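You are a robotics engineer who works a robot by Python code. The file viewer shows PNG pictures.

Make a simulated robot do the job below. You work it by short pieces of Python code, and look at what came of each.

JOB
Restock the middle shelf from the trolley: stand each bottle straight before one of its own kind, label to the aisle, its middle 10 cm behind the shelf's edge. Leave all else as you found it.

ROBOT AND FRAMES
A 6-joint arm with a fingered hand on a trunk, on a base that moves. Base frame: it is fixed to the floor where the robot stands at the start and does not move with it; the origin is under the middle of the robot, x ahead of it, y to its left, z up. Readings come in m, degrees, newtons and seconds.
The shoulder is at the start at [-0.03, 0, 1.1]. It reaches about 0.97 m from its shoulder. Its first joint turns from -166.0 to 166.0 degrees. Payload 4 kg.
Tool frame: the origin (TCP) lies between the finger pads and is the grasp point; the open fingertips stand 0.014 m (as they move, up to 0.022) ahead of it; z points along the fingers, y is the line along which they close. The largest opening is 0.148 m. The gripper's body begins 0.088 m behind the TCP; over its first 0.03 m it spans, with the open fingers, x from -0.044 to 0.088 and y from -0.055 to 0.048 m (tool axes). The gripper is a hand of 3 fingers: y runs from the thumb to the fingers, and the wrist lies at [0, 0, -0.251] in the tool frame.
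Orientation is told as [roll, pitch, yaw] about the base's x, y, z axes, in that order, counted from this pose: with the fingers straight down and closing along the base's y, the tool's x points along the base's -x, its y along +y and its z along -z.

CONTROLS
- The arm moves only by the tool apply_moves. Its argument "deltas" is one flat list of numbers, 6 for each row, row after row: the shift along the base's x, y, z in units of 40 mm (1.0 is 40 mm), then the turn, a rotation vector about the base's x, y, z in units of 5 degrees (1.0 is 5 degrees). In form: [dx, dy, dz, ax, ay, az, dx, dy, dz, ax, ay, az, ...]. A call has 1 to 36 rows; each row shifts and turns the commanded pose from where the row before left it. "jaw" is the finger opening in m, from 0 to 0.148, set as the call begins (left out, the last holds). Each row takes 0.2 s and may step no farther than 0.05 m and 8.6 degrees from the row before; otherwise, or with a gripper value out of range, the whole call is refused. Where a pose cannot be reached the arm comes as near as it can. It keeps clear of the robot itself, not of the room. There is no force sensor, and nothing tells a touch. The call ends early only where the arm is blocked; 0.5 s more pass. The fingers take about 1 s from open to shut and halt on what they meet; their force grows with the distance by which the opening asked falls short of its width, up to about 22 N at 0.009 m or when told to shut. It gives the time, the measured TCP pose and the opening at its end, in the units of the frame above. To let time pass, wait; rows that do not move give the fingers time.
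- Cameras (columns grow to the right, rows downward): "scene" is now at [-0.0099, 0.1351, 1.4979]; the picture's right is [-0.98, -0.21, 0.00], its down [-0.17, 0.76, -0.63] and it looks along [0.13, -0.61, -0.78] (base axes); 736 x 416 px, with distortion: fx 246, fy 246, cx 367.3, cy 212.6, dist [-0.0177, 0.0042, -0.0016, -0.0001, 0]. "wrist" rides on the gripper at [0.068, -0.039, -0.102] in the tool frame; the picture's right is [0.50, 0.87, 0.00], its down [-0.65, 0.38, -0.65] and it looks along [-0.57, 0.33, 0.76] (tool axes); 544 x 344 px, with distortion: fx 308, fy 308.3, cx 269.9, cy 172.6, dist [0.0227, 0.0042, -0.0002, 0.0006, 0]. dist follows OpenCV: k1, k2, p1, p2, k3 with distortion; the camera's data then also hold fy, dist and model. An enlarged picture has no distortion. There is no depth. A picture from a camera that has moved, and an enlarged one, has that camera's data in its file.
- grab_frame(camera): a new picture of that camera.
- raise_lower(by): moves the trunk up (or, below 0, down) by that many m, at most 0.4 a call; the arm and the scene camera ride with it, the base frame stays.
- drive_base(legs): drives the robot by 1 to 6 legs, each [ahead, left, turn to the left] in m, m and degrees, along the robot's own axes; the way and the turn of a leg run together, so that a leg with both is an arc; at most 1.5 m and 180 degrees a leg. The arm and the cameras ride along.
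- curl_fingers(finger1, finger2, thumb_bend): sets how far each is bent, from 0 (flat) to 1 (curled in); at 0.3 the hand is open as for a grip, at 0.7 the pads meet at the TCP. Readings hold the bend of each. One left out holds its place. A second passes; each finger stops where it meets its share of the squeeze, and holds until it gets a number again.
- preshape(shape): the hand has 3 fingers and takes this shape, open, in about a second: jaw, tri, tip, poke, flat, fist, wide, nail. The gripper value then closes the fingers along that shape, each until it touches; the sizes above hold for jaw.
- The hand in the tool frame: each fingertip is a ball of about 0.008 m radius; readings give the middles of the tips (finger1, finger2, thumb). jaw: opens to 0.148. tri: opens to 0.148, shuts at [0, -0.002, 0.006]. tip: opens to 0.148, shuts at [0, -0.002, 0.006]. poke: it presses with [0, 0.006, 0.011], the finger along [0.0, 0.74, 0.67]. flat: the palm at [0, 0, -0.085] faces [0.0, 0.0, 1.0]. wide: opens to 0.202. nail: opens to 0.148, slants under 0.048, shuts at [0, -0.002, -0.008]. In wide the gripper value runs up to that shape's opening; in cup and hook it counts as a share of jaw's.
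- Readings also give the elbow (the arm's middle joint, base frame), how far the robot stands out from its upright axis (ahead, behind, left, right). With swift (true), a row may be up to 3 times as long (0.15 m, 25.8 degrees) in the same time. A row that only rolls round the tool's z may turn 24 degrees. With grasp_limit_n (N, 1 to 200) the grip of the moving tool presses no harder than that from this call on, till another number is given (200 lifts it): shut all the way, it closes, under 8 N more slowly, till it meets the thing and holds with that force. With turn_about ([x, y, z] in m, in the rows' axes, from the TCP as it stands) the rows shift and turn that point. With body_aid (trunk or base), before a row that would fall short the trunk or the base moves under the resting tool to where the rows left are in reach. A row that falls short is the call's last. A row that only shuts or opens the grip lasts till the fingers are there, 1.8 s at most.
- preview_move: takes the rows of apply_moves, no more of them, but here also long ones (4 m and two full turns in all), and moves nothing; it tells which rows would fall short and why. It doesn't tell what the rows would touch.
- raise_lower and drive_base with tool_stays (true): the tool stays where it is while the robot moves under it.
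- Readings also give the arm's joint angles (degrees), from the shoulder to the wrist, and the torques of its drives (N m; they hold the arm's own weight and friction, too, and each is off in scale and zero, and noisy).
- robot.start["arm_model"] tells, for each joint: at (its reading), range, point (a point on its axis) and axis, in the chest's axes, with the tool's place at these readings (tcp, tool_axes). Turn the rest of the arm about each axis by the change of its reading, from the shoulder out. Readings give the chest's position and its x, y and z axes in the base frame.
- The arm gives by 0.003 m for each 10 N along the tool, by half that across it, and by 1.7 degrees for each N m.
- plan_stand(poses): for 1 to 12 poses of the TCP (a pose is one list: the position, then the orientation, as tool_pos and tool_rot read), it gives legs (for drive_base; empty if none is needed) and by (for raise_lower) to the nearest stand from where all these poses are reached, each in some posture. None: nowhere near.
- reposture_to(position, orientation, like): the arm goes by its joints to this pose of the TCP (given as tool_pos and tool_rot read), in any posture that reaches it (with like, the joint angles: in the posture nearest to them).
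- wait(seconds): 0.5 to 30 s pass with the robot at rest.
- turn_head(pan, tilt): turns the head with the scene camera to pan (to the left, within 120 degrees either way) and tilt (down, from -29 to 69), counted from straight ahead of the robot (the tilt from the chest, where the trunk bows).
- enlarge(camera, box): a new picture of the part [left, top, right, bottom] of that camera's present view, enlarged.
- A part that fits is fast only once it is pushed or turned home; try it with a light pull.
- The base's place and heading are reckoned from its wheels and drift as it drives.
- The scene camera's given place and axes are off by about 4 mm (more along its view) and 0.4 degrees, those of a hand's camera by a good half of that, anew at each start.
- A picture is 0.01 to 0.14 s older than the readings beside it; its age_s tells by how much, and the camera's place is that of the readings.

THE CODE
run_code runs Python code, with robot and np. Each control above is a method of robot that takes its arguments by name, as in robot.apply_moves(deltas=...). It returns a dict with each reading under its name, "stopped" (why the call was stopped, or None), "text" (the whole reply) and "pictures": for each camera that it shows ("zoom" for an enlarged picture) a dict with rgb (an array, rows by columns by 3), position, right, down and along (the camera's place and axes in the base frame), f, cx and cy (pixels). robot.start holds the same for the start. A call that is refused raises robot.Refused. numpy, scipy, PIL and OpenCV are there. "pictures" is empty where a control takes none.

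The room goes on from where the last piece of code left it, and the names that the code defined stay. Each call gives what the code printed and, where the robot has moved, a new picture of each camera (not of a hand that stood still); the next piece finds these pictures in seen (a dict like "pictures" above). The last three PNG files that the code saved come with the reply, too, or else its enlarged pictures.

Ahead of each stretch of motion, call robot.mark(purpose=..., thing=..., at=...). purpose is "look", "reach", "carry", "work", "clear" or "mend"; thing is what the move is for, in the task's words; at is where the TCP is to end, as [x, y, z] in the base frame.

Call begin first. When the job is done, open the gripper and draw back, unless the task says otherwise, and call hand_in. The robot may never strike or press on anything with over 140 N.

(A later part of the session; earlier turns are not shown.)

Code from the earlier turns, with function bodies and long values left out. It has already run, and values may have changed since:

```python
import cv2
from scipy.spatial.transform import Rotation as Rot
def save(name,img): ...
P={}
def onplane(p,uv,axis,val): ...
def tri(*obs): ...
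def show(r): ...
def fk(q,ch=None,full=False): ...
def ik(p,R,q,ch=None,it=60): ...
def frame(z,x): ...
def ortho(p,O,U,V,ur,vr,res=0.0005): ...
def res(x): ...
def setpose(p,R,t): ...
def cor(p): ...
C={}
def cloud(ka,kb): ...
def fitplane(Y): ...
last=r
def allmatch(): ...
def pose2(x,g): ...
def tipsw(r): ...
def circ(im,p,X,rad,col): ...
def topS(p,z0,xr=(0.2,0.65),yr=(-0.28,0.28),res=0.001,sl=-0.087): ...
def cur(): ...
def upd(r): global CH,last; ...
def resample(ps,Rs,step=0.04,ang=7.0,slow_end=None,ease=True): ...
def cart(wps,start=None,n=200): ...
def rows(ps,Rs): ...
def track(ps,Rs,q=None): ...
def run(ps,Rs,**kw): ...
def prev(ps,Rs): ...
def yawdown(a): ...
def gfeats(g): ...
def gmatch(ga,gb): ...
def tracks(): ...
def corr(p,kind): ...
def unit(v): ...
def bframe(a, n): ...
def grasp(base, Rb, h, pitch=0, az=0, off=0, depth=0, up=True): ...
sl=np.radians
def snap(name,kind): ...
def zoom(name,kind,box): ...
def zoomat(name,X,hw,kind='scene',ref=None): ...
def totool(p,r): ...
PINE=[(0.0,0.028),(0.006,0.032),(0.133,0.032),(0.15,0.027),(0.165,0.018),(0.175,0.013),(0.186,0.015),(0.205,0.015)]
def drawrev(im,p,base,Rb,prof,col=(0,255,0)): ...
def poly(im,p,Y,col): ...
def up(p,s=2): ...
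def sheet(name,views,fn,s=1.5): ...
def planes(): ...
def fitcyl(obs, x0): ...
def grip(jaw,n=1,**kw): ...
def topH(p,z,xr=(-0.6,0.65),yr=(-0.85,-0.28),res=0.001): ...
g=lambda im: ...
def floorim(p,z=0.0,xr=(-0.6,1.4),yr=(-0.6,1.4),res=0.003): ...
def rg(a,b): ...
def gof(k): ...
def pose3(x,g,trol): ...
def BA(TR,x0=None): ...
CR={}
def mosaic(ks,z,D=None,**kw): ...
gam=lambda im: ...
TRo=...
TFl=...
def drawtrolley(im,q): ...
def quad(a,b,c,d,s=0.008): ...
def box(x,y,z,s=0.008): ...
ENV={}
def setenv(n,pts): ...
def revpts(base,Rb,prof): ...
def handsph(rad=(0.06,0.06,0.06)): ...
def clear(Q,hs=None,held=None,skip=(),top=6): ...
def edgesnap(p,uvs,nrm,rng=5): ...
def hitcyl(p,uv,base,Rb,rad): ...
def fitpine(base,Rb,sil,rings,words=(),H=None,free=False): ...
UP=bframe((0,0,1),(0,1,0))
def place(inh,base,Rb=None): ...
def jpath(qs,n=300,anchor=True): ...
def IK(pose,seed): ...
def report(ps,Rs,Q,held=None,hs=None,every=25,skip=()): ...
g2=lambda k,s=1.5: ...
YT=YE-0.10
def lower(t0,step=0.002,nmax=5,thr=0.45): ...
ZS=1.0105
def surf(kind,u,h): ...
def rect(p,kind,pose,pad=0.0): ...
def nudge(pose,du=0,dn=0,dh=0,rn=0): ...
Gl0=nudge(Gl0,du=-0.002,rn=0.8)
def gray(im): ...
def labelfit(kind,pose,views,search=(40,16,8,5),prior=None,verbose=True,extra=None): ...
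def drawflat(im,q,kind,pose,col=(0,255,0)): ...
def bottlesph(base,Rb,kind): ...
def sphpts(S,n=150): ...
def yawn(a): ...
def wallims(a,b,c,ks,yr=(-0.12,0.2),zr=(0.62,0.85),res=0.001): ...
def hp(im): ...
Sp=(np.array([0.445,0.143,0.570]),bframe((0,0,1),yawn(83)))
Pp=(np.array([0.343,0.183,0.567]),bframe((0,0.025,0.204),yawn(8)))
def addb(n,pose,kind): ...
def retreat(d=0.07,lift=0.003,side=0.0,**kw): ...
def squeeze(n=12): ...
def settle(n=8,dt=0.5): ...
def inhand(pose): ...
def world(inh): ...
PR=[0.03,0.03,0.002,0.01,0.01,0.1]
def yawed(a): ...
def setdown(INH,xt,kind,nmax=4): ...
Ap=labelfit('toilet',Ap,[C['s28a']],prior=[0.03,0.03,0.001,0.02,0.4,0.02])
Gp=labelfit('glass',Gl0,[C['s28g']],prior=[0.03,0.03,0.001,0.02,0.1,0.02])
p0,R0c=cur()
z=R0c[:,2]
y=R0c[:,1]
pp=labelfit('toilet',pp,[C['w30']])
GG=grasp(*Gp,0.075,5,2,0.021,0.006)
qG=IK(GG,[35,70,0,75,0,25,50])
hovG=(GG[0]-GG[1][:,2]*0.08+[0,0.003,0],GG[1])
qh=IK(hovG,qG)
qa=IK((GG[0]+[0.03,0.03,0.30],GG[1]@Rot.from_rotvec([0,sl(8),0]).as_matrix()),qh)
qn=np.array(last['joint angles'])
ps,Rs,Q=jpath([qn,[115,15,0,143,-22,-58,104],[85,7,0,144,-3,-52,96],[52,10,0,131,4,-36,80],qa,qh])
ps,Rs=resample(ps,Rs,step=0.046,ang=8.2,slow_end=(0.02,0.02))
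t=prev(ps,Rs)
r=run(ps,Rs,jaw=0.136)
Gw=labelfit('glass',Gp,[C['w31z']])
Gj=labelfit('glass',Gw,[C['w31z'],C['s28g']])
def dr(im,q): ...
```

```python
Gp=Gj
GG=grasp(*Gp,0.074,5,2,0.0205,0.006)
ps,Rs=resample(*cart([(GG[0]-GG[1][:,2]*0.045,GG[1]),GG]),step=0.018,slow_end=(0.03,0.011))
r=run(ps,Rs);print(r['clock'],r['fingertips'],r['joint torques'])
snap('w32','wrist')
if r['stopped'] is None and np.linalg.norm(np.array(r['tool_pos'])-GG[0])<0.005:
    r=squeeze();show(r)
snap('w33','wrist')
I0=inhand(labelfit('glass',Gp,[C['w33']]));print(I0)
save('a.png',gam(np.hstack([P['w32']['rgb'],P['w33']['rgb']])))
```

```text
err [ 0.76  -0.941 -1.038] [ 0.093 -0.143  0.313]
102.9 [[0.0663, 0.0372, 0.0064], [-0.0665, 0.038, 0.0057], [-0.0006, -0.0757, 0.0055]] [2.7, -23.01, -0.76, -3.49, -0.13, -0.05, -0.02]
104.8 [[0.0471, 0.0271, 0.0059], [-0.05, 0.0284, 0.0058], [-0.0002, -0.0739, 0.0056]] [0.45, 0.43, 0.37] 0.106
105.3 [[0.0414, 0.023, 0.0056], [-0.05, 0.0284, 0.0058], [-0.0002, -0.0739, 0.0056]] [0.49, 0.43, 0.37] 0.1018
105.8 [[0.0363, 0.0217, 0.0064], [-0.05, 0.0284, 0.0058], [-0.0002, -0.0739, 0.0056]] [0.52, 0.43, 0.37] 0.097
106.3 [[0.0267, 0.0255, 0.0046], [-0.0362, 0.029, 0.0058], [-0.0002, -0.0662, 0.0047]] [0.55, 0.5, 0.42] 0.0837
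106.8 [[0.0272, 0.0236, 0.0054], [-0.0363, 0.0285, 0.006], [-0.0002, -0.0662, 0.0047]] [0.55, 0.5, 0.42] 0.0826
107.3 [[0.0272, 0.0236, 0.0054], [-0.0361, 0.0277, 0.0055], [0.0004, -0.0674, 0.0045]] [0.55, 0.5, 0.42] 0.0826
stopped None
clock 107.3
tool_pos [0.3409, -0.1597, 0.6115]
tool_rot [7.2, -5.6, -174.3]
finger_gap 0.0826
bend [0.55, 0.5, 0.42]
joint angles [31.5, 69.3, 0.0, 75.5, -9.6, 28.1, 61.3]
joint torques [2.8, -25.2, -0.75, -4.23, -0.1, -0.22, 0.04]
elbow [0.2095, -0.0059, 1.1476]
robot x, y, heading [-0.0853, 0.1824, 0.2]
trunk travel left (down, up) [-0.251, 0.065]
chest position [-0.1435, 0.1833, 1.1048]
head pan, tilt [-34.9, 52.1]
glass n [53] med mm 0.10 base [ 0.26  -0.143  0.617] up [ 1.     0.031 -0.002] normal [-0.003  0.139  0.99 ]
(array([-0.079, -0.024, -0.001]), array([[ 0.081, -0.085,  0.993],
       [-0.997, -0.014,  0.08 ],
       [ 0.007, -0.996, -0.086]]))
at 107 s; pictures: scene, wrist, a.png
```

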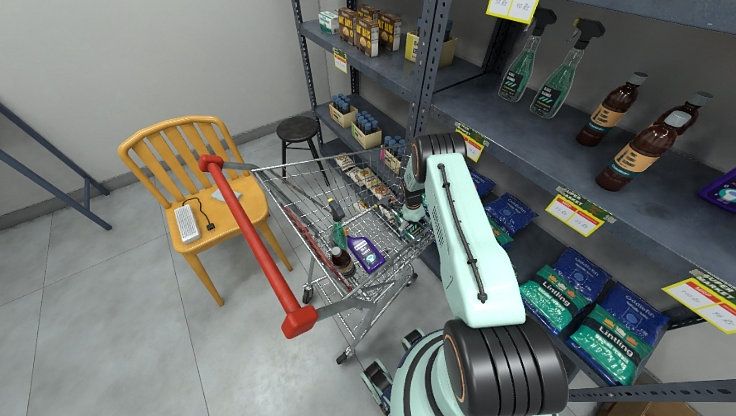

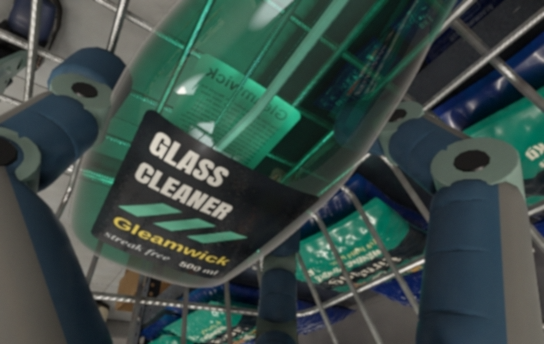

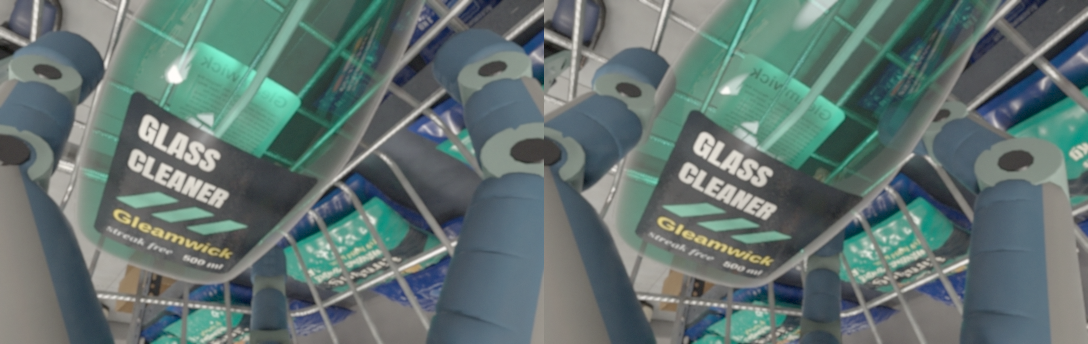

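```python
p0,R0c=cur();del ENV['glassL']
robot.mark(purpose='carry',thing='glass cleaner bottle',at=[0.39,-0.46,1.09])
ps,Rs=resample(*cart([(p0+[0.003,0.002,0.015],R0c),(p0+[0.008,0.012,0.07],R0c)]),step=0.015)
r=run(ps,Rs);print(r['clock'],r['fingertips'],r['bend'],r['joint torques'])
snap('w34','wrist')
INH=inhand(labelfit('glass',world(I0),[C['w34']]));print(INH)
qn=np.array(last['joint angles']);p0,R0c=cur();held=bottlesph(*INH,'glass')
xt=0.413
pre=place(INH,(xt-0.01,-0.295,ZS+0.016));qpre=IK(pre,[30,45,0,80,70,-60,50]);print(qpre,IK(place(INH,(xt,YT,ZS)),qpre))
q1=IK((p0+[0.0,0.03,0.15],R0c),qn)
ps,Rs,Q=jpath([qn,q1,[24,24,0,108,12,2,55],[24,22,0,108,40,-40,62],qpre]);report(ps,Rs,Q,held,every=25)
ps,Rs=resample(ps,Rs,step=0.04,ang=7.5);print(len(ps));t=prev(ps,Rs);print(t)
```

```text
err [ 1.3 -0.7  1.3] [-0.069 -0.308  0.009]
108.9 [[0.0265, 0.0229, 0.006], [-0.0377, 0.027, 0.0056], [-0.0006, -0.0677, 0.0057]] [0.55, 0.5, 0.42] [3.11, -25.44, -0.93, -5.06, -0.16, 0.01, -0.02]
glass n [53] med mm 0.10 base [ 0.269 -0.131  0.686] up [0.999 0.029 0.017] normal [-0.021  0.134  0.991]
(array([-0.079, -0.025,  0.001]), array([[ 0.084, -0.099,  0.992],
       [-0.996, -0.01 ,  0.083],
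       [ 0.001, -0.995, -0.099]]))
[ 25.892  34.482   0.     92.888  77.688 -65.442  42.778] [ 38.532  49.923   0.     66.322  76.032 -52.418  33.06 ]
clear: bottle-near 32@0, bottle-far 38@0, fing-front 49@0, bottle-upper 50@59, bottle-board 51@59, fing-near 52@0
[31. 60.  0. 82. -9. 31. 61.] [ 0.349 -0.148  0.683] [-0.081 -0.134 -0.988]
[30. 44.  0. 90. -8. 39. 61.] [ 0.351 -0.128  0.807] [-0.091 -0.136 -0.987]
[28. 36.  0. 96. -5. 37. 60.] [ 0.358 -0.101  0.859] [-0.014 -0.138 -0.99 ]
[ 26.  29.   0. 103.   0.  26.  58.] [ 0.395 -0.077  0.893] [ 0.197 -0.165 -0.967]
[ 24.  25.   0. 107.   7.  11.  56.] [ 0.441 -0.07   0.932] [ 0.431 -0.227 -0.873]
[ 24.  24.   0. 108.  14.  -1.  55.] [ 0.476 -0.086  0.972] [ 0.587 -0.315 -0.745]
[ 24.  23.   0. 108.  20. -12.  57.] [ 0.499 -0.111  1.014] [ 0.679 -0.417 -0.604]
[ 24.  22.   0. 108.  26. -22.  59.] [ 0.507 -0.138  1.056] [ 0.716 -0.529 -0.455]
[ 24.  22.   0. 108.  33. -32.  61.] [ 0.502 -0.167  1.094] [ 0.696 -0.645 -0.315]
[ 24.  22.   0. 108.  41. -41.  62.] [ 0.482 -0.196  1.123] [ 0.616 -0.762 -0.199]
[ 24.  24.   0. 105.  52. -50.  59.] [ 0.456 -0.234  1.138] [ 0.467 -0.877 -0.116]
[ 25.  29.   0.  99.  64. -58.  52.] [ 0.424 -0.274  1.132] [ 0.25  -0.965 -0.079]
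[ 26.  34.   0.  93.  78. -65.  43.] [ 0.384 -0.302  1.107] [ 0.001 -0.995 -0.099]
25
every row is in reach
fingertips at the last pose, as now bent (base frame): [[0.363, -0.31, 1.135], [0.354, -0.305, 1.072], [0.452, -0.306, 1.101]]
at 109 s; pictures: scene, wrist
```

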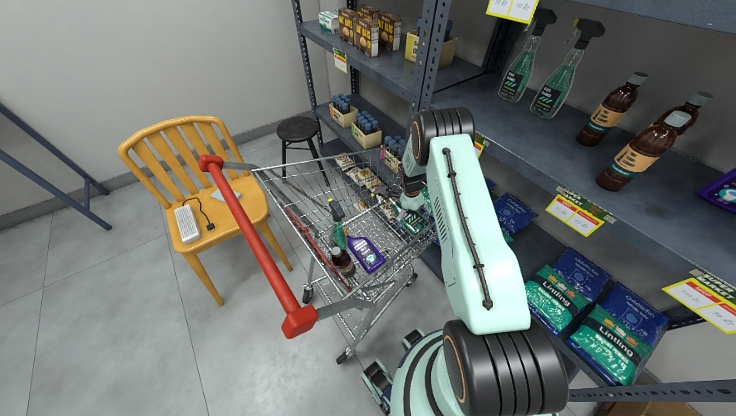

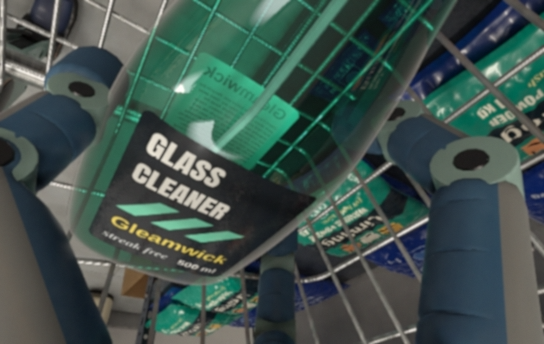

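```python
ps,Rs,Q=jpath([qn,q1,[24,22,0,108,35,8,28],[24,23,0,107,66,-32,33],qpre]);report(ps,Rs,Q,held,every=30)
ps,Rs=resample(ps,Rs,step=0.04,ang=7.5);print(len(ps));t=prev(ps,Rs);print(t)
Qt,E=track(ps,Rs);print(Qt[:,4:].round(0).T)
```

```text
clear: bottle-near 32@0, bottle-far 38@0, bottle-board 48@59, fing-front 49@0, bottle-upper 49@59, fing-near 52@0
[31. 60.  0. 82. -9. 31. 61.] [ 0.349 -0.148  0.683] [-0.081 -0.134 -0.988]
[29. 42.  0. 91. -8. 40. 61.] [ 0.35  -0.124  0.819] [-0.088 -0.135 -0.987]
[28. 33.  0. 98. -0. 36. 54.] [ 0.37  -0.083  0.876] [ 0.053 -0.108 -0.993]
[ 25.  25.   0. 105.  18.  23.  38.] [ 0.421 -0.045  0.925] [ 0.333 -0.093 -0.938]
[ 24.  22.   0. 108.  34.   9.  28.] [ 0.461 -0.054  0.967] [ 0.533 -0.196 -0.823]
[ 24.  22.   0. 108.  45.  -3.  29.] [ 0.479 -0.094  0.994] [ 0.603 -0.354 -0.715]
[ 24.  22.   0. 108.  55. -15.  30.] [ 0.477 -0.14   1.02 ] [ 0.59  -0.534 -0.606]
[ 24.  23.   0. 107.  64. -27.  32.] [ 0.458 -0.184  1.045] [ 0.505 -0.705 -0.498]
[ 24.  24.   0. 106.  70. -40.  35.] [ 0.431 -0.224  1.07 ] [ 0.37  -0.848 -0.381]
[ 25.  29.   0. 100.  74. -53.  38.] [ 0.408 -0.267  1.091] [ 0.192 -0.95  -0.245]
[ 26.  34.   0.  93.  78. -65.  43.] [ 0.384 -0.302  1.107] [ 0.001 -0.995 -0.099]
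25
every row is in reach
fingertips at the last pose, as now bent (base frame): [[0.364, -0.31, 1.136], [0.354, -0.305, 1.072], [0.452, -0.306, 1.101]]
[[ -9.  -9.  -9.  -8.  -8.  -6.   0.   8.  16.  24.  32.  37.  42.  47.  52.  56.  60.  63.  66.  69.  72.  74.  76.  77.  78.]
 [ 31.  32.  35.  38.  40.  39.  35.  30.  24.  18.  11.   6.   0.  -5. -10. -16. -21. -27. -33. -39. -45. -51. -57. -62. -65.]
 [ 61.  61.  61.  61.  61.  59.  54.  47.  39.  33.  29.  28.  29.  29.  29.  30.  31.  32.  33.  34.  36.  38.  40.  42.  43.]]
at 109 s; pictures: scene, wrist
```

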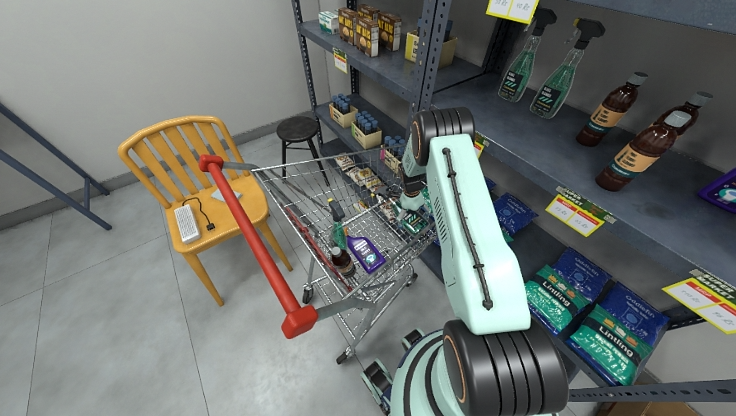

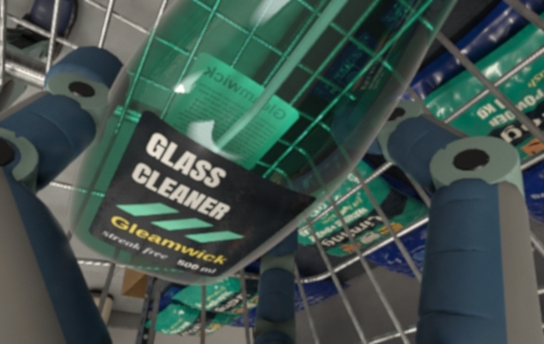

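```python
def best_resample(ps0,Rs0,step,ang,**kw):
    out=None
    for f in (1.0,0.96,1.04,0.92,0.88):
        ps,Rs=resample(ps0,Rs0,step=step*f,ang=min(ang*f,8.3),**kw);Qt,E=track(ps,Rs);m=abs(Qt[:,5]).min()
        if len(ps)>37 and out is not None: continue
        if out is None or m>out[0]: out=(m,ps,Rs)
        if m>1.5: break
    return out[1],out[2]
def go(qs,step=0.04,ang=7.5,jaw=None,**kw):
    ps0,Rs0,Q=jpath(qs);ps,Rs=best_resample(ps0,Rs0,step,ang,**kw);t=prev(ps,Rs);print(len(ps),t[:200] if not t.startswith('every') else 'in reach')
    if not t.startswith('every'): return None
    r=run(ps,Rs,**({} if jaw is None else dict(jaw=jaw)));print(r['clock'],r['joint angles'],'planned',Q[-1].round(0),r['joint torques'],r['fingertips']);return r
r=go([qn,q1,[24,22,0,108,35,8,28],[24,23,0,107,66,-32,33],qpre])
snap('w35','wrist');snap('s35','scene');I0=INH
pp=labelfit('glass',world(I0),[C['w35']]);INH=inhand(pp);print(INH)
zoomat('s35z',[0.40,-0.32,1.2],130)
sheet('a.png',[C['w35'],C['s35z']],lambda im,q:drawflat(im,q,'glass',pp),1.7)
```

```text
26 in reach
err [-1.333 -0.044 -0.686] [ 0.324 -0.006  0.277]
114.4 [26.1, 34.1, 0.0, 93.4, 77.5, -64.9, 42.9] planned [ 26.  34.   0.  93.  78. -65.  43.] [2.61, -23.84, -0.79, -8.05, -1.33, -1.76, 0.05] [[0.0243, 0.0223, 0.0046], [-0.0414, 0.0236, 0.0051], [0.0003, -0.068, 0.004]]
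glass n [52] med mm 0.10 base [ 0.405 -0.299  1.023] up [-0.048  0.062  0.997] normal [-0.003  0.998 -0.062]
(array([-0.081, -0.029,  0.006]), array([[ 0.131, -0.166,  0.977],
       [-0.991, -0.017,  0.13 ],
       [-0.005, -0.986, -0.167]]))
at 114 s; pictures: scene, wrist, a.png
```

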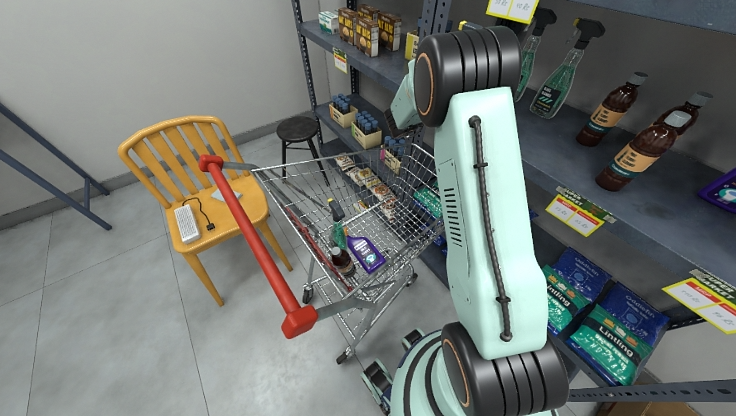

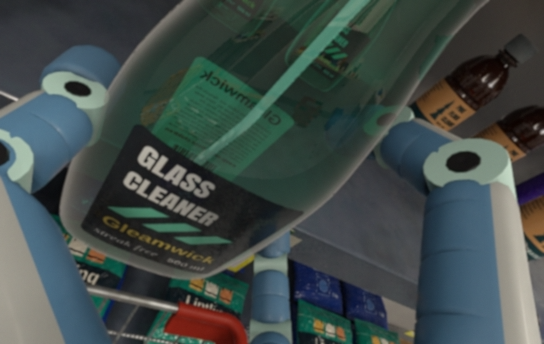

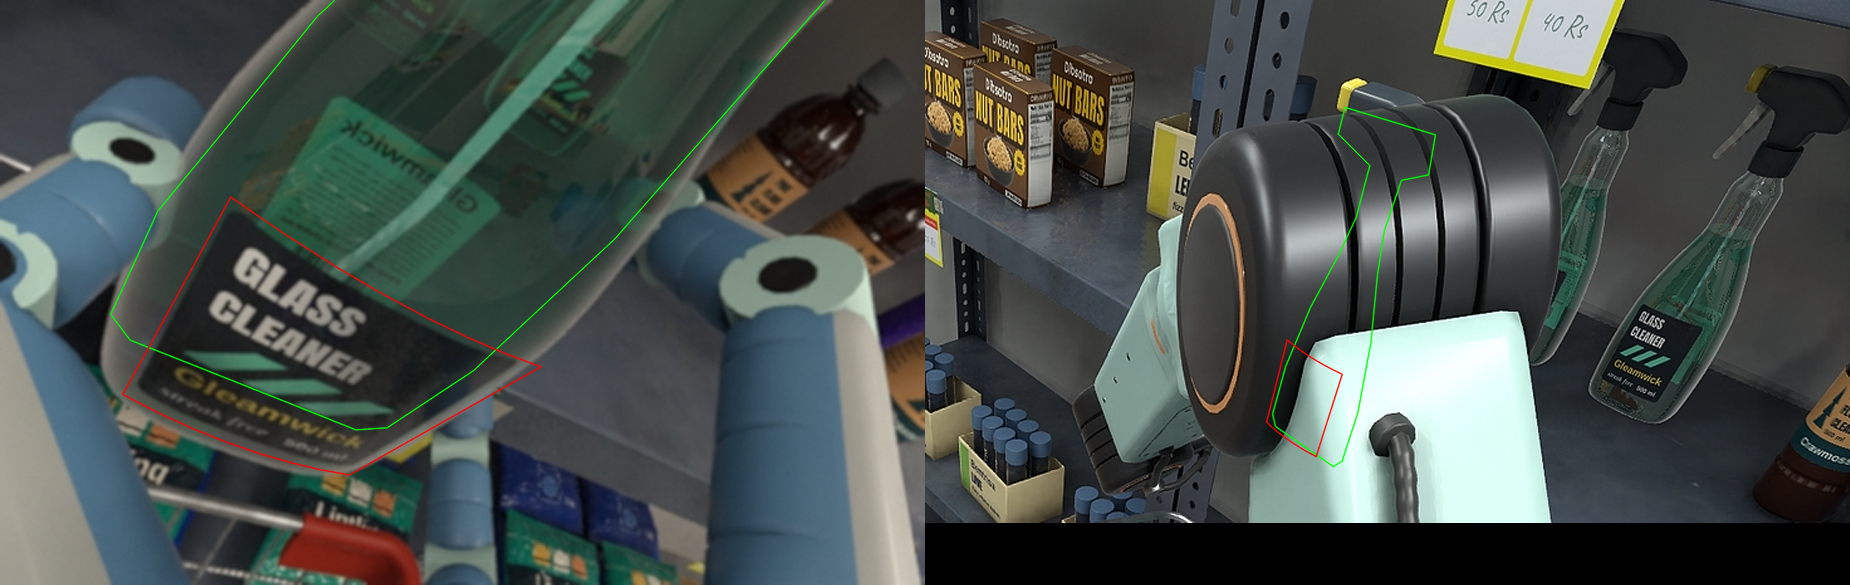

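```python
zoomat('s35y',[0.40,-0.33,1.31],60)
for y in (-0.635,-0.645): print('stock top',onplane(CR['s7a'],(465,59),1,y),'nozzle',onplane(CR['s7a'],(436,70),1,y))
s=1.7*544/736
print('held nozzle',onplane(C['s35z'],((1352-925)/s,92/s),1,-0.285),'top',onplane(C['s35z'],((1385-925)/s,87/s),1,-0.297))
print('tag',[onplane(C['s35z'],((u-925)/s,v/s),1,-0.355) for u,v in [(1435,53),(1590,88)]])
print('tag w',tri((CR['z5'],(611,40)),(C['s35z'],((1590-925)/s,88/s))))
```

```text
stock top [ 0.3   -0.635  1.291] nozzle [ 0.318 -0.635  1.279]
stock top [ 0.304 -0.645  1.289] nozzle [ 0.322 -0.645  1.277]
held nozzle [ 0.441 -0.285  1.295] top [ 0.423 -0.297  1.3  ]
tag [array([ 0.43 , -0.355,  1.311]), array([ 0.307, -0.355,  1.316])]
tag w (array([ 0.305, -0.349,  1.317]), array([0.001, 0.001]))
at 114 s; pictures: 238_zoom.png
```

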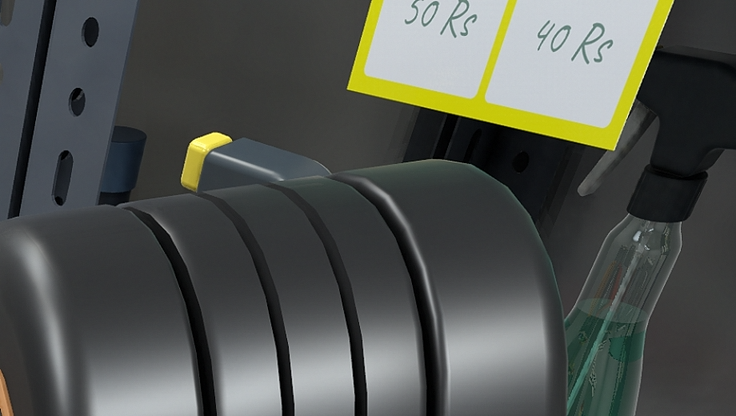

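```python
GLA=np.array([(-0.038,0),(-0.045,0.01),(-0.045,0.06),(-0.036,0.12),(-0.02,0.17),(-0.014,0.2),(-0.015,0.235),(-0.035,0.247),(-0.03,0.275),(0.052,0.275),(0.052,0.257),(0.015,0.235),(0.014,0.2),(0.02,0.17),(0.036,0.12),(0.045,0.06),(0.045,0.01),(0.038,0),(-0.038,0)])
ZS=1.011;xt=0.413;t0=last['joint torques'][5]
F=place(INH,(xt,YT,ZS))
wps=[place(INH,(xt-0.004,-0.318,ZS+0.0115)),place(INH,(xt,-0.40,ZS+0.011)),place(INH,(xt,YT+0.004,ZS+0.008)),F]
ps,Rs=resample(*cart(wps),step=0.024,ang=3,slow_end=(0.008,0.005))
Q,E=track(ps,Rs);print(len(ps),E.max(),Q[-1]);clear(Q,None,bottlesph(*INH,'glass'))
robot.mark(purpose='carry',thing='glass cleaner bottle',at=[float(v) for v in F[0]])
r=run(ps,Rs);print(r['clock'],r['joint torques'],t0)
snap('w36','wrist');pp=labelfit('glass',world(INH),[C['w36']]);print(inhand(pp))
```

```text
13 6.736015740978372e-06 [ 38.792  48.906   0.     64.627  82.407 -49.773  24.236]
clear: bottle-board -4@12, bottle-upper 17@4, fing-board 23@12, hand-board 53@12, hand-posts 74@10, fing-posts 76@8
err [ 2.288 -0.069  1.048] [-0.252 -0.152 -0.019]
117.6 [3.54, -28.91, -1.16, -9.15, -1.41, -1.32, 0.1] -1.76
glass n [52] med mm 0.09 base [ 0.415 -0.456  1.011] up [0.002 0.012 1.   ] normal [-0.002  1.    -0.012]
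(array([-0.082, -0.028,  0.006]), array([[ 0.126, -0.174,  0.977],
       [-0.992, -0.015,  0.125],
       [-0.007, -0.985, -0.175]]))
at 118 s; pictures: scene, wrist
```

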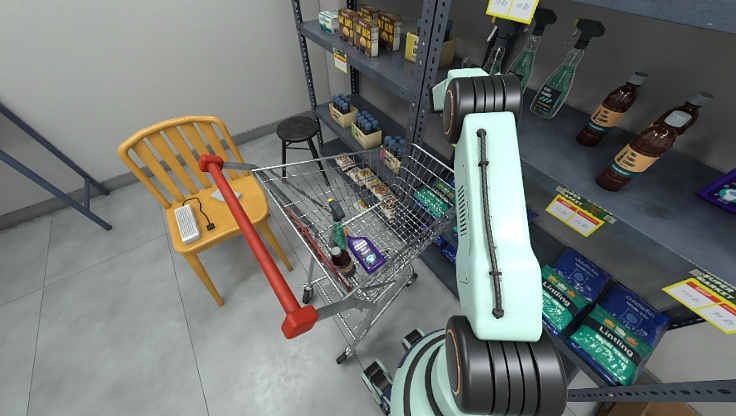

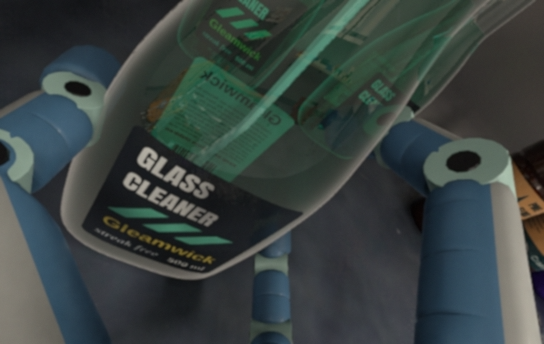

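```python
def load_(r=None):
    r=r or last;x,R,pts,axs=fk(r['joint angles'],full=True);m=-np.cross(R[:,2],[0,0,-1]);a=np.array([axs[4]@m,axs[5]@m]);t=np.array(r['joint torques'])[4:6]
    return float(a@t/(a@a)),a
print(load_())
for q,t in [([26.1,34.1,0,93.4,77.5,-64.9,42.9],[0,0,0,0,-1.33,-1.76]),([131.7,31.9,0,119.6,-49.7,-59.9,118.4],[0,0,0,0,0.91,-1.95]),([126.5,40.7,0,104.2,-50.2,-52.3,122.7],[0,0,0,0,0.46,-0.91]),([76.5,26,0,120.9,31.3,-51.6,80],[0,0,0,0,-0.14,-1.13])]: print(load_({'joint angles':q,'joint torques':t}))
def lower(thr=1.7,step=0.002,nmax=4):
    for i in range(nmax):
        if load_()[0]<thr: break
        r=upd(robot.apply_moves(deltas=[0,0,-step/0.04,0,0,0]));print(r['clock'],r['tool_pos'],r['joint torques'],load_()[0])
    return last
r=lower()
snap('w37','wrist');pp=labelfit('glass',world(INH),[C['w37']]);print(inhand(pp))
```

```text
(2.332577095479063, array([-0.641, -0.521]))
(2.312450512949742, array([-0.606, -0.736]))
(2.25830831250504, array([ 0.434, -0.847]))
(1.1161268900313361, array([ 0.453, -0.792]))
(1.1516934514070158, array([-0.107, -0.983]))
118.3 [0.3966, -0.4649, 1.0941] [4.03, -28.8, -1.11, -9.36, -1.38, -1.19, 0.11] 2.203949802018305
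118.9 [0.3963, -0.465, 1.0923] [3.46, -28.14, -0.98, -9.34, -1.33, -1.14, 0.07] 2.1169002191423574
119.2 [0.3958, -0.4648, 1.0919] [3.47, -24.96, -1.14, -6.82, -1.03, -0.92, -0.1] 1.6664485361493737
glass n [52] med mm 0.09 base [ 0.414 -0.457  1.009] up [-0.001  0.008  1.   ] normal [-0.002  1.    -0.008]
(array([-0.08 , -0.029,  0.005]), array([[ 0.124, -0.169,  0.978],
       [-0.992, -0.012,  0.123],
       [-0.009, -0.985, -0.17 ]]))
at 119 s; pictures: scene, wrist
```

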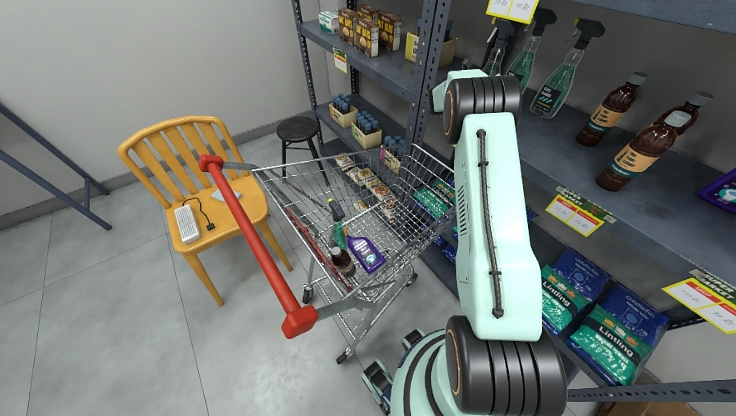

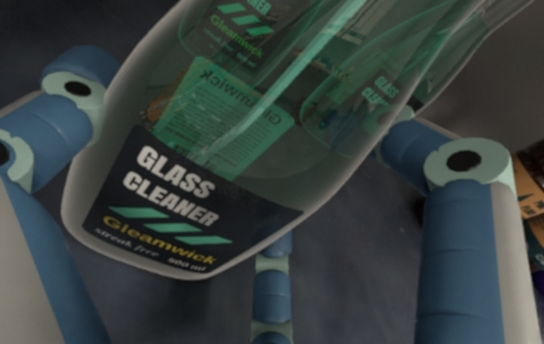

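```python
robot.mark(purpose='clear',thing='glass cleaner bottle',at=[float(v) for v in cur()[0]-cur()[1][:,2]*0.07])
r=grip(0.142);print(r['clock'],r['fingertips'],load_()[0])
snap('w38','wrist');pp=labelfit('glass',pp,[C['w38']]);print(inhand(pp));GL1=pp
def flat(p,pose,ur=(-0.07,0.08),hr=(-0.01,0.29),res=0.0004,n=0):
    im=ortho(p,pose[0]+pose[1][:,1]*n,-pose[1][:,0],pose[1][:,2],(-ur[1],-ur[0]),hr,res).copy()
    for h in np.arange(0,hr[1],0.02):
        v=int((hr[1]-h)/res);cv2.putText(im,'%.2f'%h,(0,v+4),0,0.35,(255,255,0),1)
        for u in np.arange(-0.06,0.07,0.02): cv2.drawMarker(im,(int((ur[1]-u)/res),v),(255,255,0) if abs(u)>1e-6 else (255,0,0),cv2.MARKER_CROSS,5,1)
    return im
save('a.png',np.hstack([gam(flat(C['s28g'],Gp)),gam(flat(C['z9'],Gl0)),gam(flat(CR['s7a'],(np.array([0.276,-0.645,1.011]),UP))),gam(flat(C['w6b'],Gl0))]))
```

```text
121.0 [[0.0698, 0.0397, 0.0043], [-0.0682, 0.0391, 0.0053], [0.0003, -0.0797, 0.0055]] 1.0749338050300707
glass n [52] med mm 0.10 base [ 0.414 -0.455  1.007] up [-0.01  -0.004  1.   ] normal [0.002 1.    0.004]
(array([-0.08 , -0.028,  0.005]), array([[ 0.141, -0.154,  0.978],
       [-0.99 , -0.014,  0.141],
       [-0.008, -0.988, -0.155]]))
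at 121 s; pictures: scene, wrist, a.png
```

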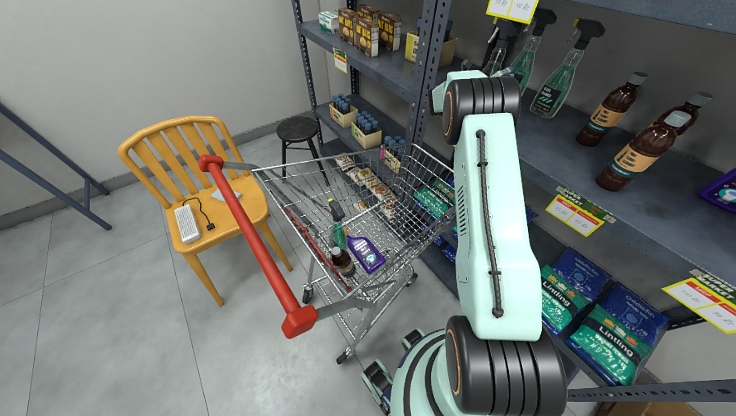

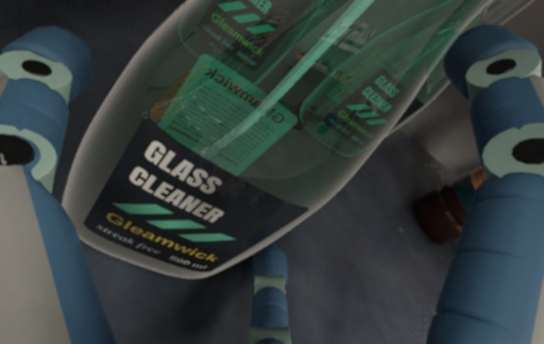

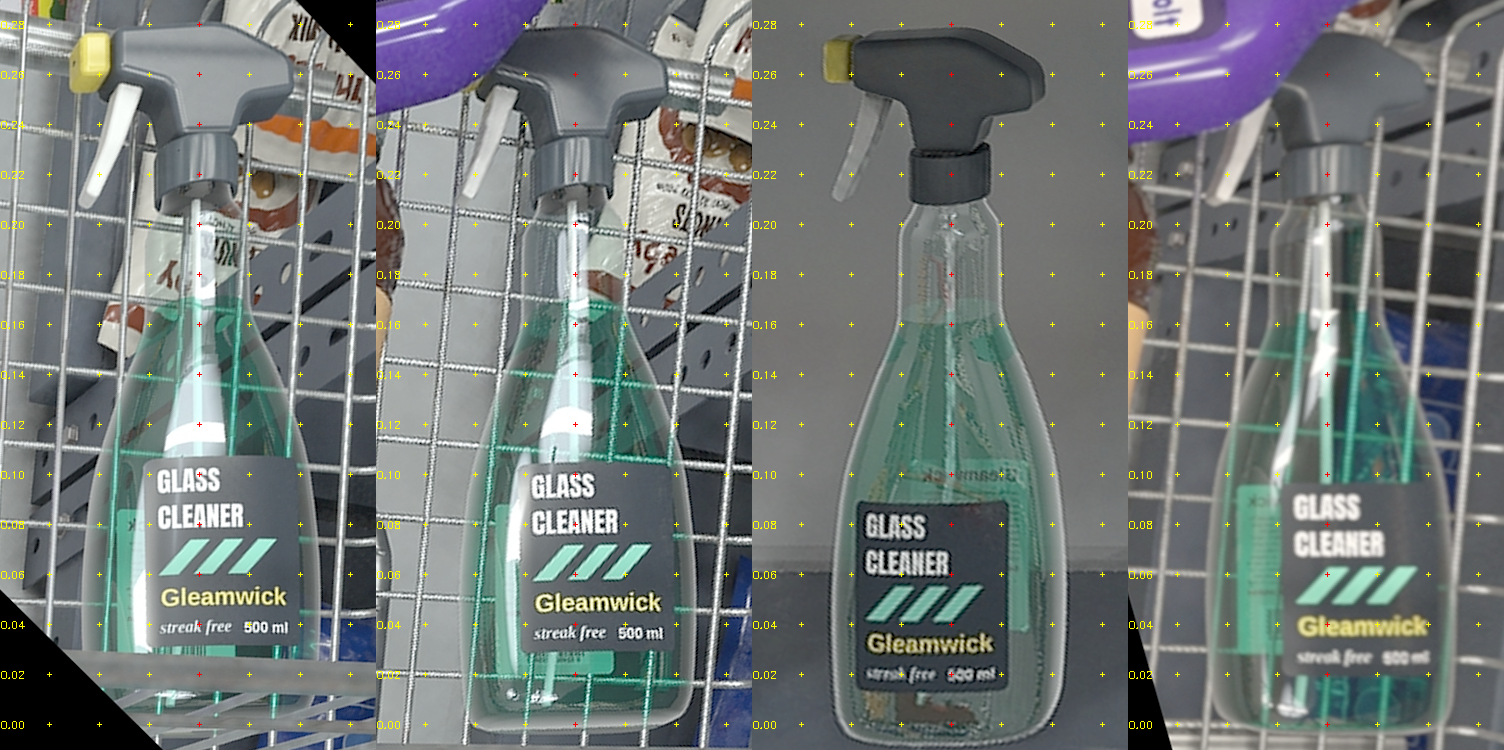

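```python
def bottlesph(base,Rb,kind):
    if kind=='pine': L=[(0,h,0.0315) for h in (0.0315,0.06,0.09,0.12,0.14)]+[(0,0.17,0.018),(0,0.192,0.017)]+[(u,0.008,0.008) for u in(-0.024,0.024)]
    if kind=='toilet': L=[(u,h,0.024) for h in (0.024,0.06,0.1,0.125) for u in(-0.02,0.02)]+[(0.02,0.155,0.023),(0.024,0.18,0.018),(0.024,0.205,0.015),(0.003,0.232,0.011)]+[(u,0.008,0.008) for u in(-0.035,0.035)]
    if kind=='glass': L=[(u,h,0.026) for h in (0.026,0.06) for u in(-0.019,0.019)]+[(-0.015,0.095,0.025),(0.015,0.095,0.025),(-0.01,0.125,0.024),(0.01,0.125,0.024),(0,0.155,0.024),(0,0.19,0.02),(0,0.22,0.017),(0,0.243,0.016),(-0.022,0.259,0.015),(0.0,0.262,0.015),(0.022,0.263,0.014),(0.041,0.266,0.011),(0.04,0.22,0.008)]+[(u,0.008,0.008) for u in(-0.034,0.034)]
    return np.array([np.r_[np.array(base)+Rb@np.array([u,0,h]),s] for u,h,s in L])
addb('glass1',(np.array([0.414,-0.456,ZS]),UP),'glass');addb('sprayS',Sp,'glass')
def floorz(y): return 0.5805-0.08*y
FN=unit([0,0.08,1])
TFl['ff'][1]=-0.215;TFl['nf'][1]=-0.21
for n,(a,b) in {'front':('ff','nf')}.items(): setenv(n,quad(TRo[a],TRo[b],TFl[b],TFl[a],0.005))
def mins(q,hs,held=None,skip=()):
    x,R,pts,axs=fk(q,full=True);res={}
    parts={'upper':np.c_[np.linspace(pts[1],pts[3],8),np.r_[[0.075]*7,0.085]],'fore':np.c_[np.linspace(pts[4],pts[5],8),np.r_[[0.06]*7,0.065]],'hand':np.c_[hs[:6,:3]@R.T+x,hs[:6,3]],'fing':np.c_[hs[6:,:3]@R.T+x,hs[6:,3]]}
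    if held is not None: parts['bottle']=np.c_[held[:,:3]@R.T+x,held[:,3]]
    for pn,S in parts.items():
        for en,t in ENV.items():
            if en in skip or (pn,en) in skip: continue
            res[pn,en]=(t.query(S[:,:3],distance_upper_bound=0.2)[0]-S[:,3]).min()
    return res
SK=('sprayS','board','upper','posts','stock','pine1','toi2','glass1',('fing','floor'),('bottle','floor'))
out=[];hs=handsph((0.076,)*3)
for x in (0.44,0.48,0.515):
  for y in (-0.09,-0.05,-0.01):
    for az in (165,180,195,210,225,240):
      for pitch in (20,28):
        pose=(np.array([x,y,floorz(y)]),bframe(FN,yawn(az)));G_=grasp(*pose,0.088,pitch,0,0.02,0.01)
        q,e=ik(*G_,[30,75,0,60,-50,-50,90]);q2,e2=ik(G_[0]-G_[1][:,2]*0.055+[0,0,0.01],G_[1],q)
        if max(e,e2)>1e-3: continue
        held=bottlesph(G_[1].T@(pose[0]-G_[0]),G_[1].T@pose[1],'glass')
        a=mins(q,hs,held,SK);b=mins(q2,hs,None,SK);k=min(a,key=a.get);k2=min(b,key=b.get)
        out.append((min(a[k],b[k2]),x,y,az,pitch,k,round(a[k],3),k2,round(b[k2],3),q.round(0)))
out.sort(key=lambda t:-t[0])
for o in out[:14]: print(o)
```

```text
(np.float64(0.025440047580627262), 0.48, -0.01, 240, 28, ('fing', 'far'), np.float64(0.025), ('fore', 'front'), np.float64(0.03), array([  34.,   86.,    0.,   46., -110.,  -71.,  131.]))
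(np.float64(0.024674008783276864), 0.48, -0.01, 225, 28, ('fing', 'far'), np.float64(0.025), ('fore', 'near'), np.float64(0.026), array([ 34.,  79.,   0.,  66., -92., -61., 119.]))
(np.float64(0.021617729734314847), 0.48, -0.05, 225, 28, ('fing', 'far'), np.float64(0.023), ('fore', 'near'), np.float64(0.022), array([ 37.,  82.,   0.,  58., -97., -63., 124.]))
(np.float64(0.013271829609088358), 0.44, -0.01, 240, 28, ('bottle', 'A'), np.float64(0.013), ('fore', 'front'), np.float64(0.029), array([  36.,   81.,    0.,   59., -108.,  -70.,  122.]))
(np.float64(0.003262564694979417), 0.48, -0.01, 225, 20, ('fore', 'near'), np.float64(0.024), ('fore', 'near'), np.float64(0.003), array([ 36.,  84.,   0.,  61., -89., -69., 117.]))
(np.float64(-0.0001375357881489292), 0.515, -0.01, 165, 28, ('bottle', 'far'), np.float64(0.028), ('fore', 'near'), np.float64(-0.0), array([ 17.,  72.,   0.,  95.,  -1., -58.,  88.]))
(np.float64(-0.0002779321775255861), 0.515, -0.01, 210, 20, ('fing', 'far'), np.float64(0.001), ('fore', 'near'), np.float64(-0.0), array([ 32.,  81.,   0.,  69., -70., -63., 110.]))
(np.float64(-0.002242467496553824), 0.515, -0.01, 195, 28, ('fing', 'far'), np.float64(0.003), ('fore', 'near'), np.float64(-0.002), array([ 28.,  74.,   0.,  84., -48., -54., 100.]))
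(np.float64(-0.002546094787331067), 0.48, -0.01, 240, 20, ('upper', 'near'), np.float64(-0.001), ('fore', 'front'), np.float64(-0.003), array([  35.,   94.,    0.,   35., -106.,  -79.,  132.]))
(np.float64(-0.0036253853224907442), 0.515, -0.05, 165, 28, ('bottle', 'far'), np.float64(0.027), ('fore', 'near'), np.float64(-0.004), array([ 22.,  72.,   0.,  92.,  -6., -56.,  89.]))
(np.float64(-0.0036623234817146754), 0.515, -0.01, 225, 20, ('fing', 'far'), np.float64(-0.004), ('fore', 'near'), np.float64(0.027), array([ 34.,  88.,   0.,  50., -91., -68., 124.]))
(np.float64(-0.004049405902484544), 0.48, -0.05, 240, 28, ('upper', 'near'), np.float64(0.011), ('fore', 'front'), np.float64(-0.004), array([  37.,   93.,    0.,   31., -114.,  -76.,  138.]))
(np.float64(-0.0041378783438662525), 0.44, -0.01, 240, 20, ('bottle', 'A'), np.float64(0.013), ('fore', 'front'), np.float64(-0.004), array([  37.,   87.,    0.,   51., -105.,  -78.,  122.]))
(np.float64(-0.004293364890593163), 0.515, -0.05, 210, 20, ('fing', 'far'), np.float64(0.0), ('fore', 'near'), np.float64(-0.004), array([ 36.,  83.,   0.,  63., -75., -63., 115.]))
at 121 s; pictures: none, as the robot has not moved
```

```python
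r=retreat(0.075,lift=0.0,side=-0.001)
snap('w39','wrist');G1w=labelfit('glass',(np.array([0.413,-0.645,ZS]),UP),[C['w39']],prior=PR)
def topgrasp(pose,h,du=0.004,off=0.0103,sign=1):
    R=frame(-pose[1][:,2],sign*pose[1][:,0]);return pose[0]+pose[1][:,2]*h+pose[1][:,0]*du+R[:,1]*off,R
hv=topgrasp(Sp,0.335);qh=IK(hv,[5,30,0,100,0,45,90]);print(qh)
qn=np.array(last['joint angles'])
qs=[qn,[24,27,0,103,64,-32,33],[12,23,0,104,25,18,55],qh]
ps,Rs,Q=jpath(qs);report(ps,Rs,Q,None,handsph((0.078,)*3),every=40)
```

```text
err [-1.053 -0.851  0.18 ] [-0.  -0.   0.1]
too few [5]
[ 5.428 33.116  0.    89.081  1.105 49.032 90.992]
clear: fing-board 8@4, fing-glass1 36@0, fing-posts 48@5, fing-sprayS 69@58, fing-far 71@53, fing-rear 74@59
[ 33.  42.   0.  78.  81. -56.  31.] [ 0.397 -0.39   1.102] [-0.006 -0.987 -0.16 ]
[ 29.  34.   0.  92.  75. -47.  31.] [ 0.421 -0.318  1.076] [ 0.194 -0.942 -0.275]
[ 26.  28.   0. 102.  68. -37.  32.] [ 0.448 -0.241  1.048] [ 0.388 -0.83  -0.4  ]
[ 22.  26.   0. 103.  59. -26.  34.] [ 0.497 -0.167  1.037] [ 0.567 -0.662 -0.491]
[ 19.  24.   0. 104.  50. -13.  38.] [ 0.529 -0.086  1.021] [ 0.671 -0.447 -0.592]
[ 16.  23.   0. 104.  39.   1.  45.] [ 0.532 -0.     0.996] [ 0.66  -0.21  -0.721]
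[ 12.  23.   0. 104.  26.  17.  54.] [0.497 0.08  0.961] [ 0.496 -0.006 -0.868]
[ 8. 28.  0. 96. 10. 38. 76.] [0.461 0.129 0.921] [ 0.179  0.061 -0.982]
[ 5. 33.  0. 89.  1. 49. 91.] [0.448 0.132 0.905] [ 0.  0. -1.]
at 122 s; pictures: scene, wrist
```

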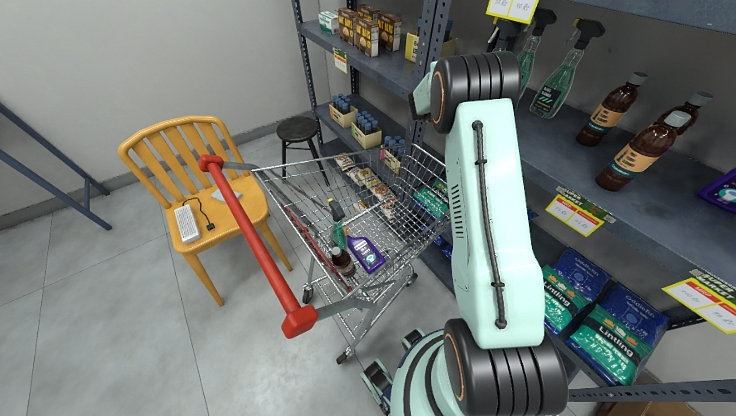

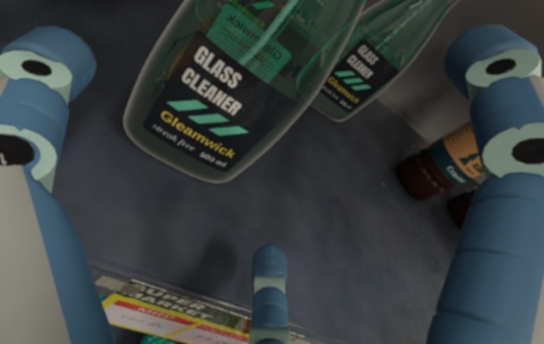

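```python
zoom('w39z','wrist',[280,0,480,126])
G2w=labelfit('glass',(np.array([0.276,-0.645,1.008]),UP),[C['w39z'],CR['s7a']],prior=PR)
GL1=labelfit('glass',GL1,[C['w39']])
print('edge',[onplane(C['w39'],uv,2,1.011) for uv in [(100,270),(240,316)]])
robot.mark(purpose='reach',thing='standing glass cleaner bottle',at=[float(v) for v in topgrasp(Sp,0.247)[0]])
r=go([qn,[25,26,0,103,66,-38,33],[12,22,0,104,25,18,55],qh],0.045,8.0,jaw=0.072,slow_end=(0.02,0.02))
snap('w40','wrist');zoom('w40z','wrist',[80,0,420,215]);zoomat('s40z',[0.445,0.14,0.80],55);zoomat('s40y',[0.445,0.14,0.64],45)
def dr(im,q): drawflat(im,q,'glass',Sp);drawrev(im,q,*Pp,PINE)
sheet('a.png',[C['w40'],C['s40z'],C['w40z'],C['s40y']],dr,1.7)
```

```text
glass n [52, 0] med mm 0.07 base [ 0.274 -0.639  1.008] up [-0.005 -0.001  1.   ] normal [-0.013  1.     0.001]
glass n [53] med mm 0.10 base [ 0.414 -0.455  1.008] up [-0.009 -0.004  1.   ] normal [-0.002  1.     0.004]
edge [array([ 0.428, -0.354,  1.011]), array([ 0.345, -0.354,  1.011])]
19 in reach
err [ 0.685  0.711 -0.1  ] [ 0.223  0.174 -0.1  ]
126.6 [5.4, 33.1, 0.0, 89.1, 1.3, 49.2, 91.1] planned [ 5. 33.  0. 89.  1. 49. 91.] [1.37, -21.18, -0.95, -5.01, 0.01, -0.14, 0.01] [[0.0383, 0.0223, 0.0064], [-0.0379, 0.0212, 0.0057], [0.0002, -0.0438, 0.0055]]
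at 127 s; pictures: scene, wrist, a.png
```

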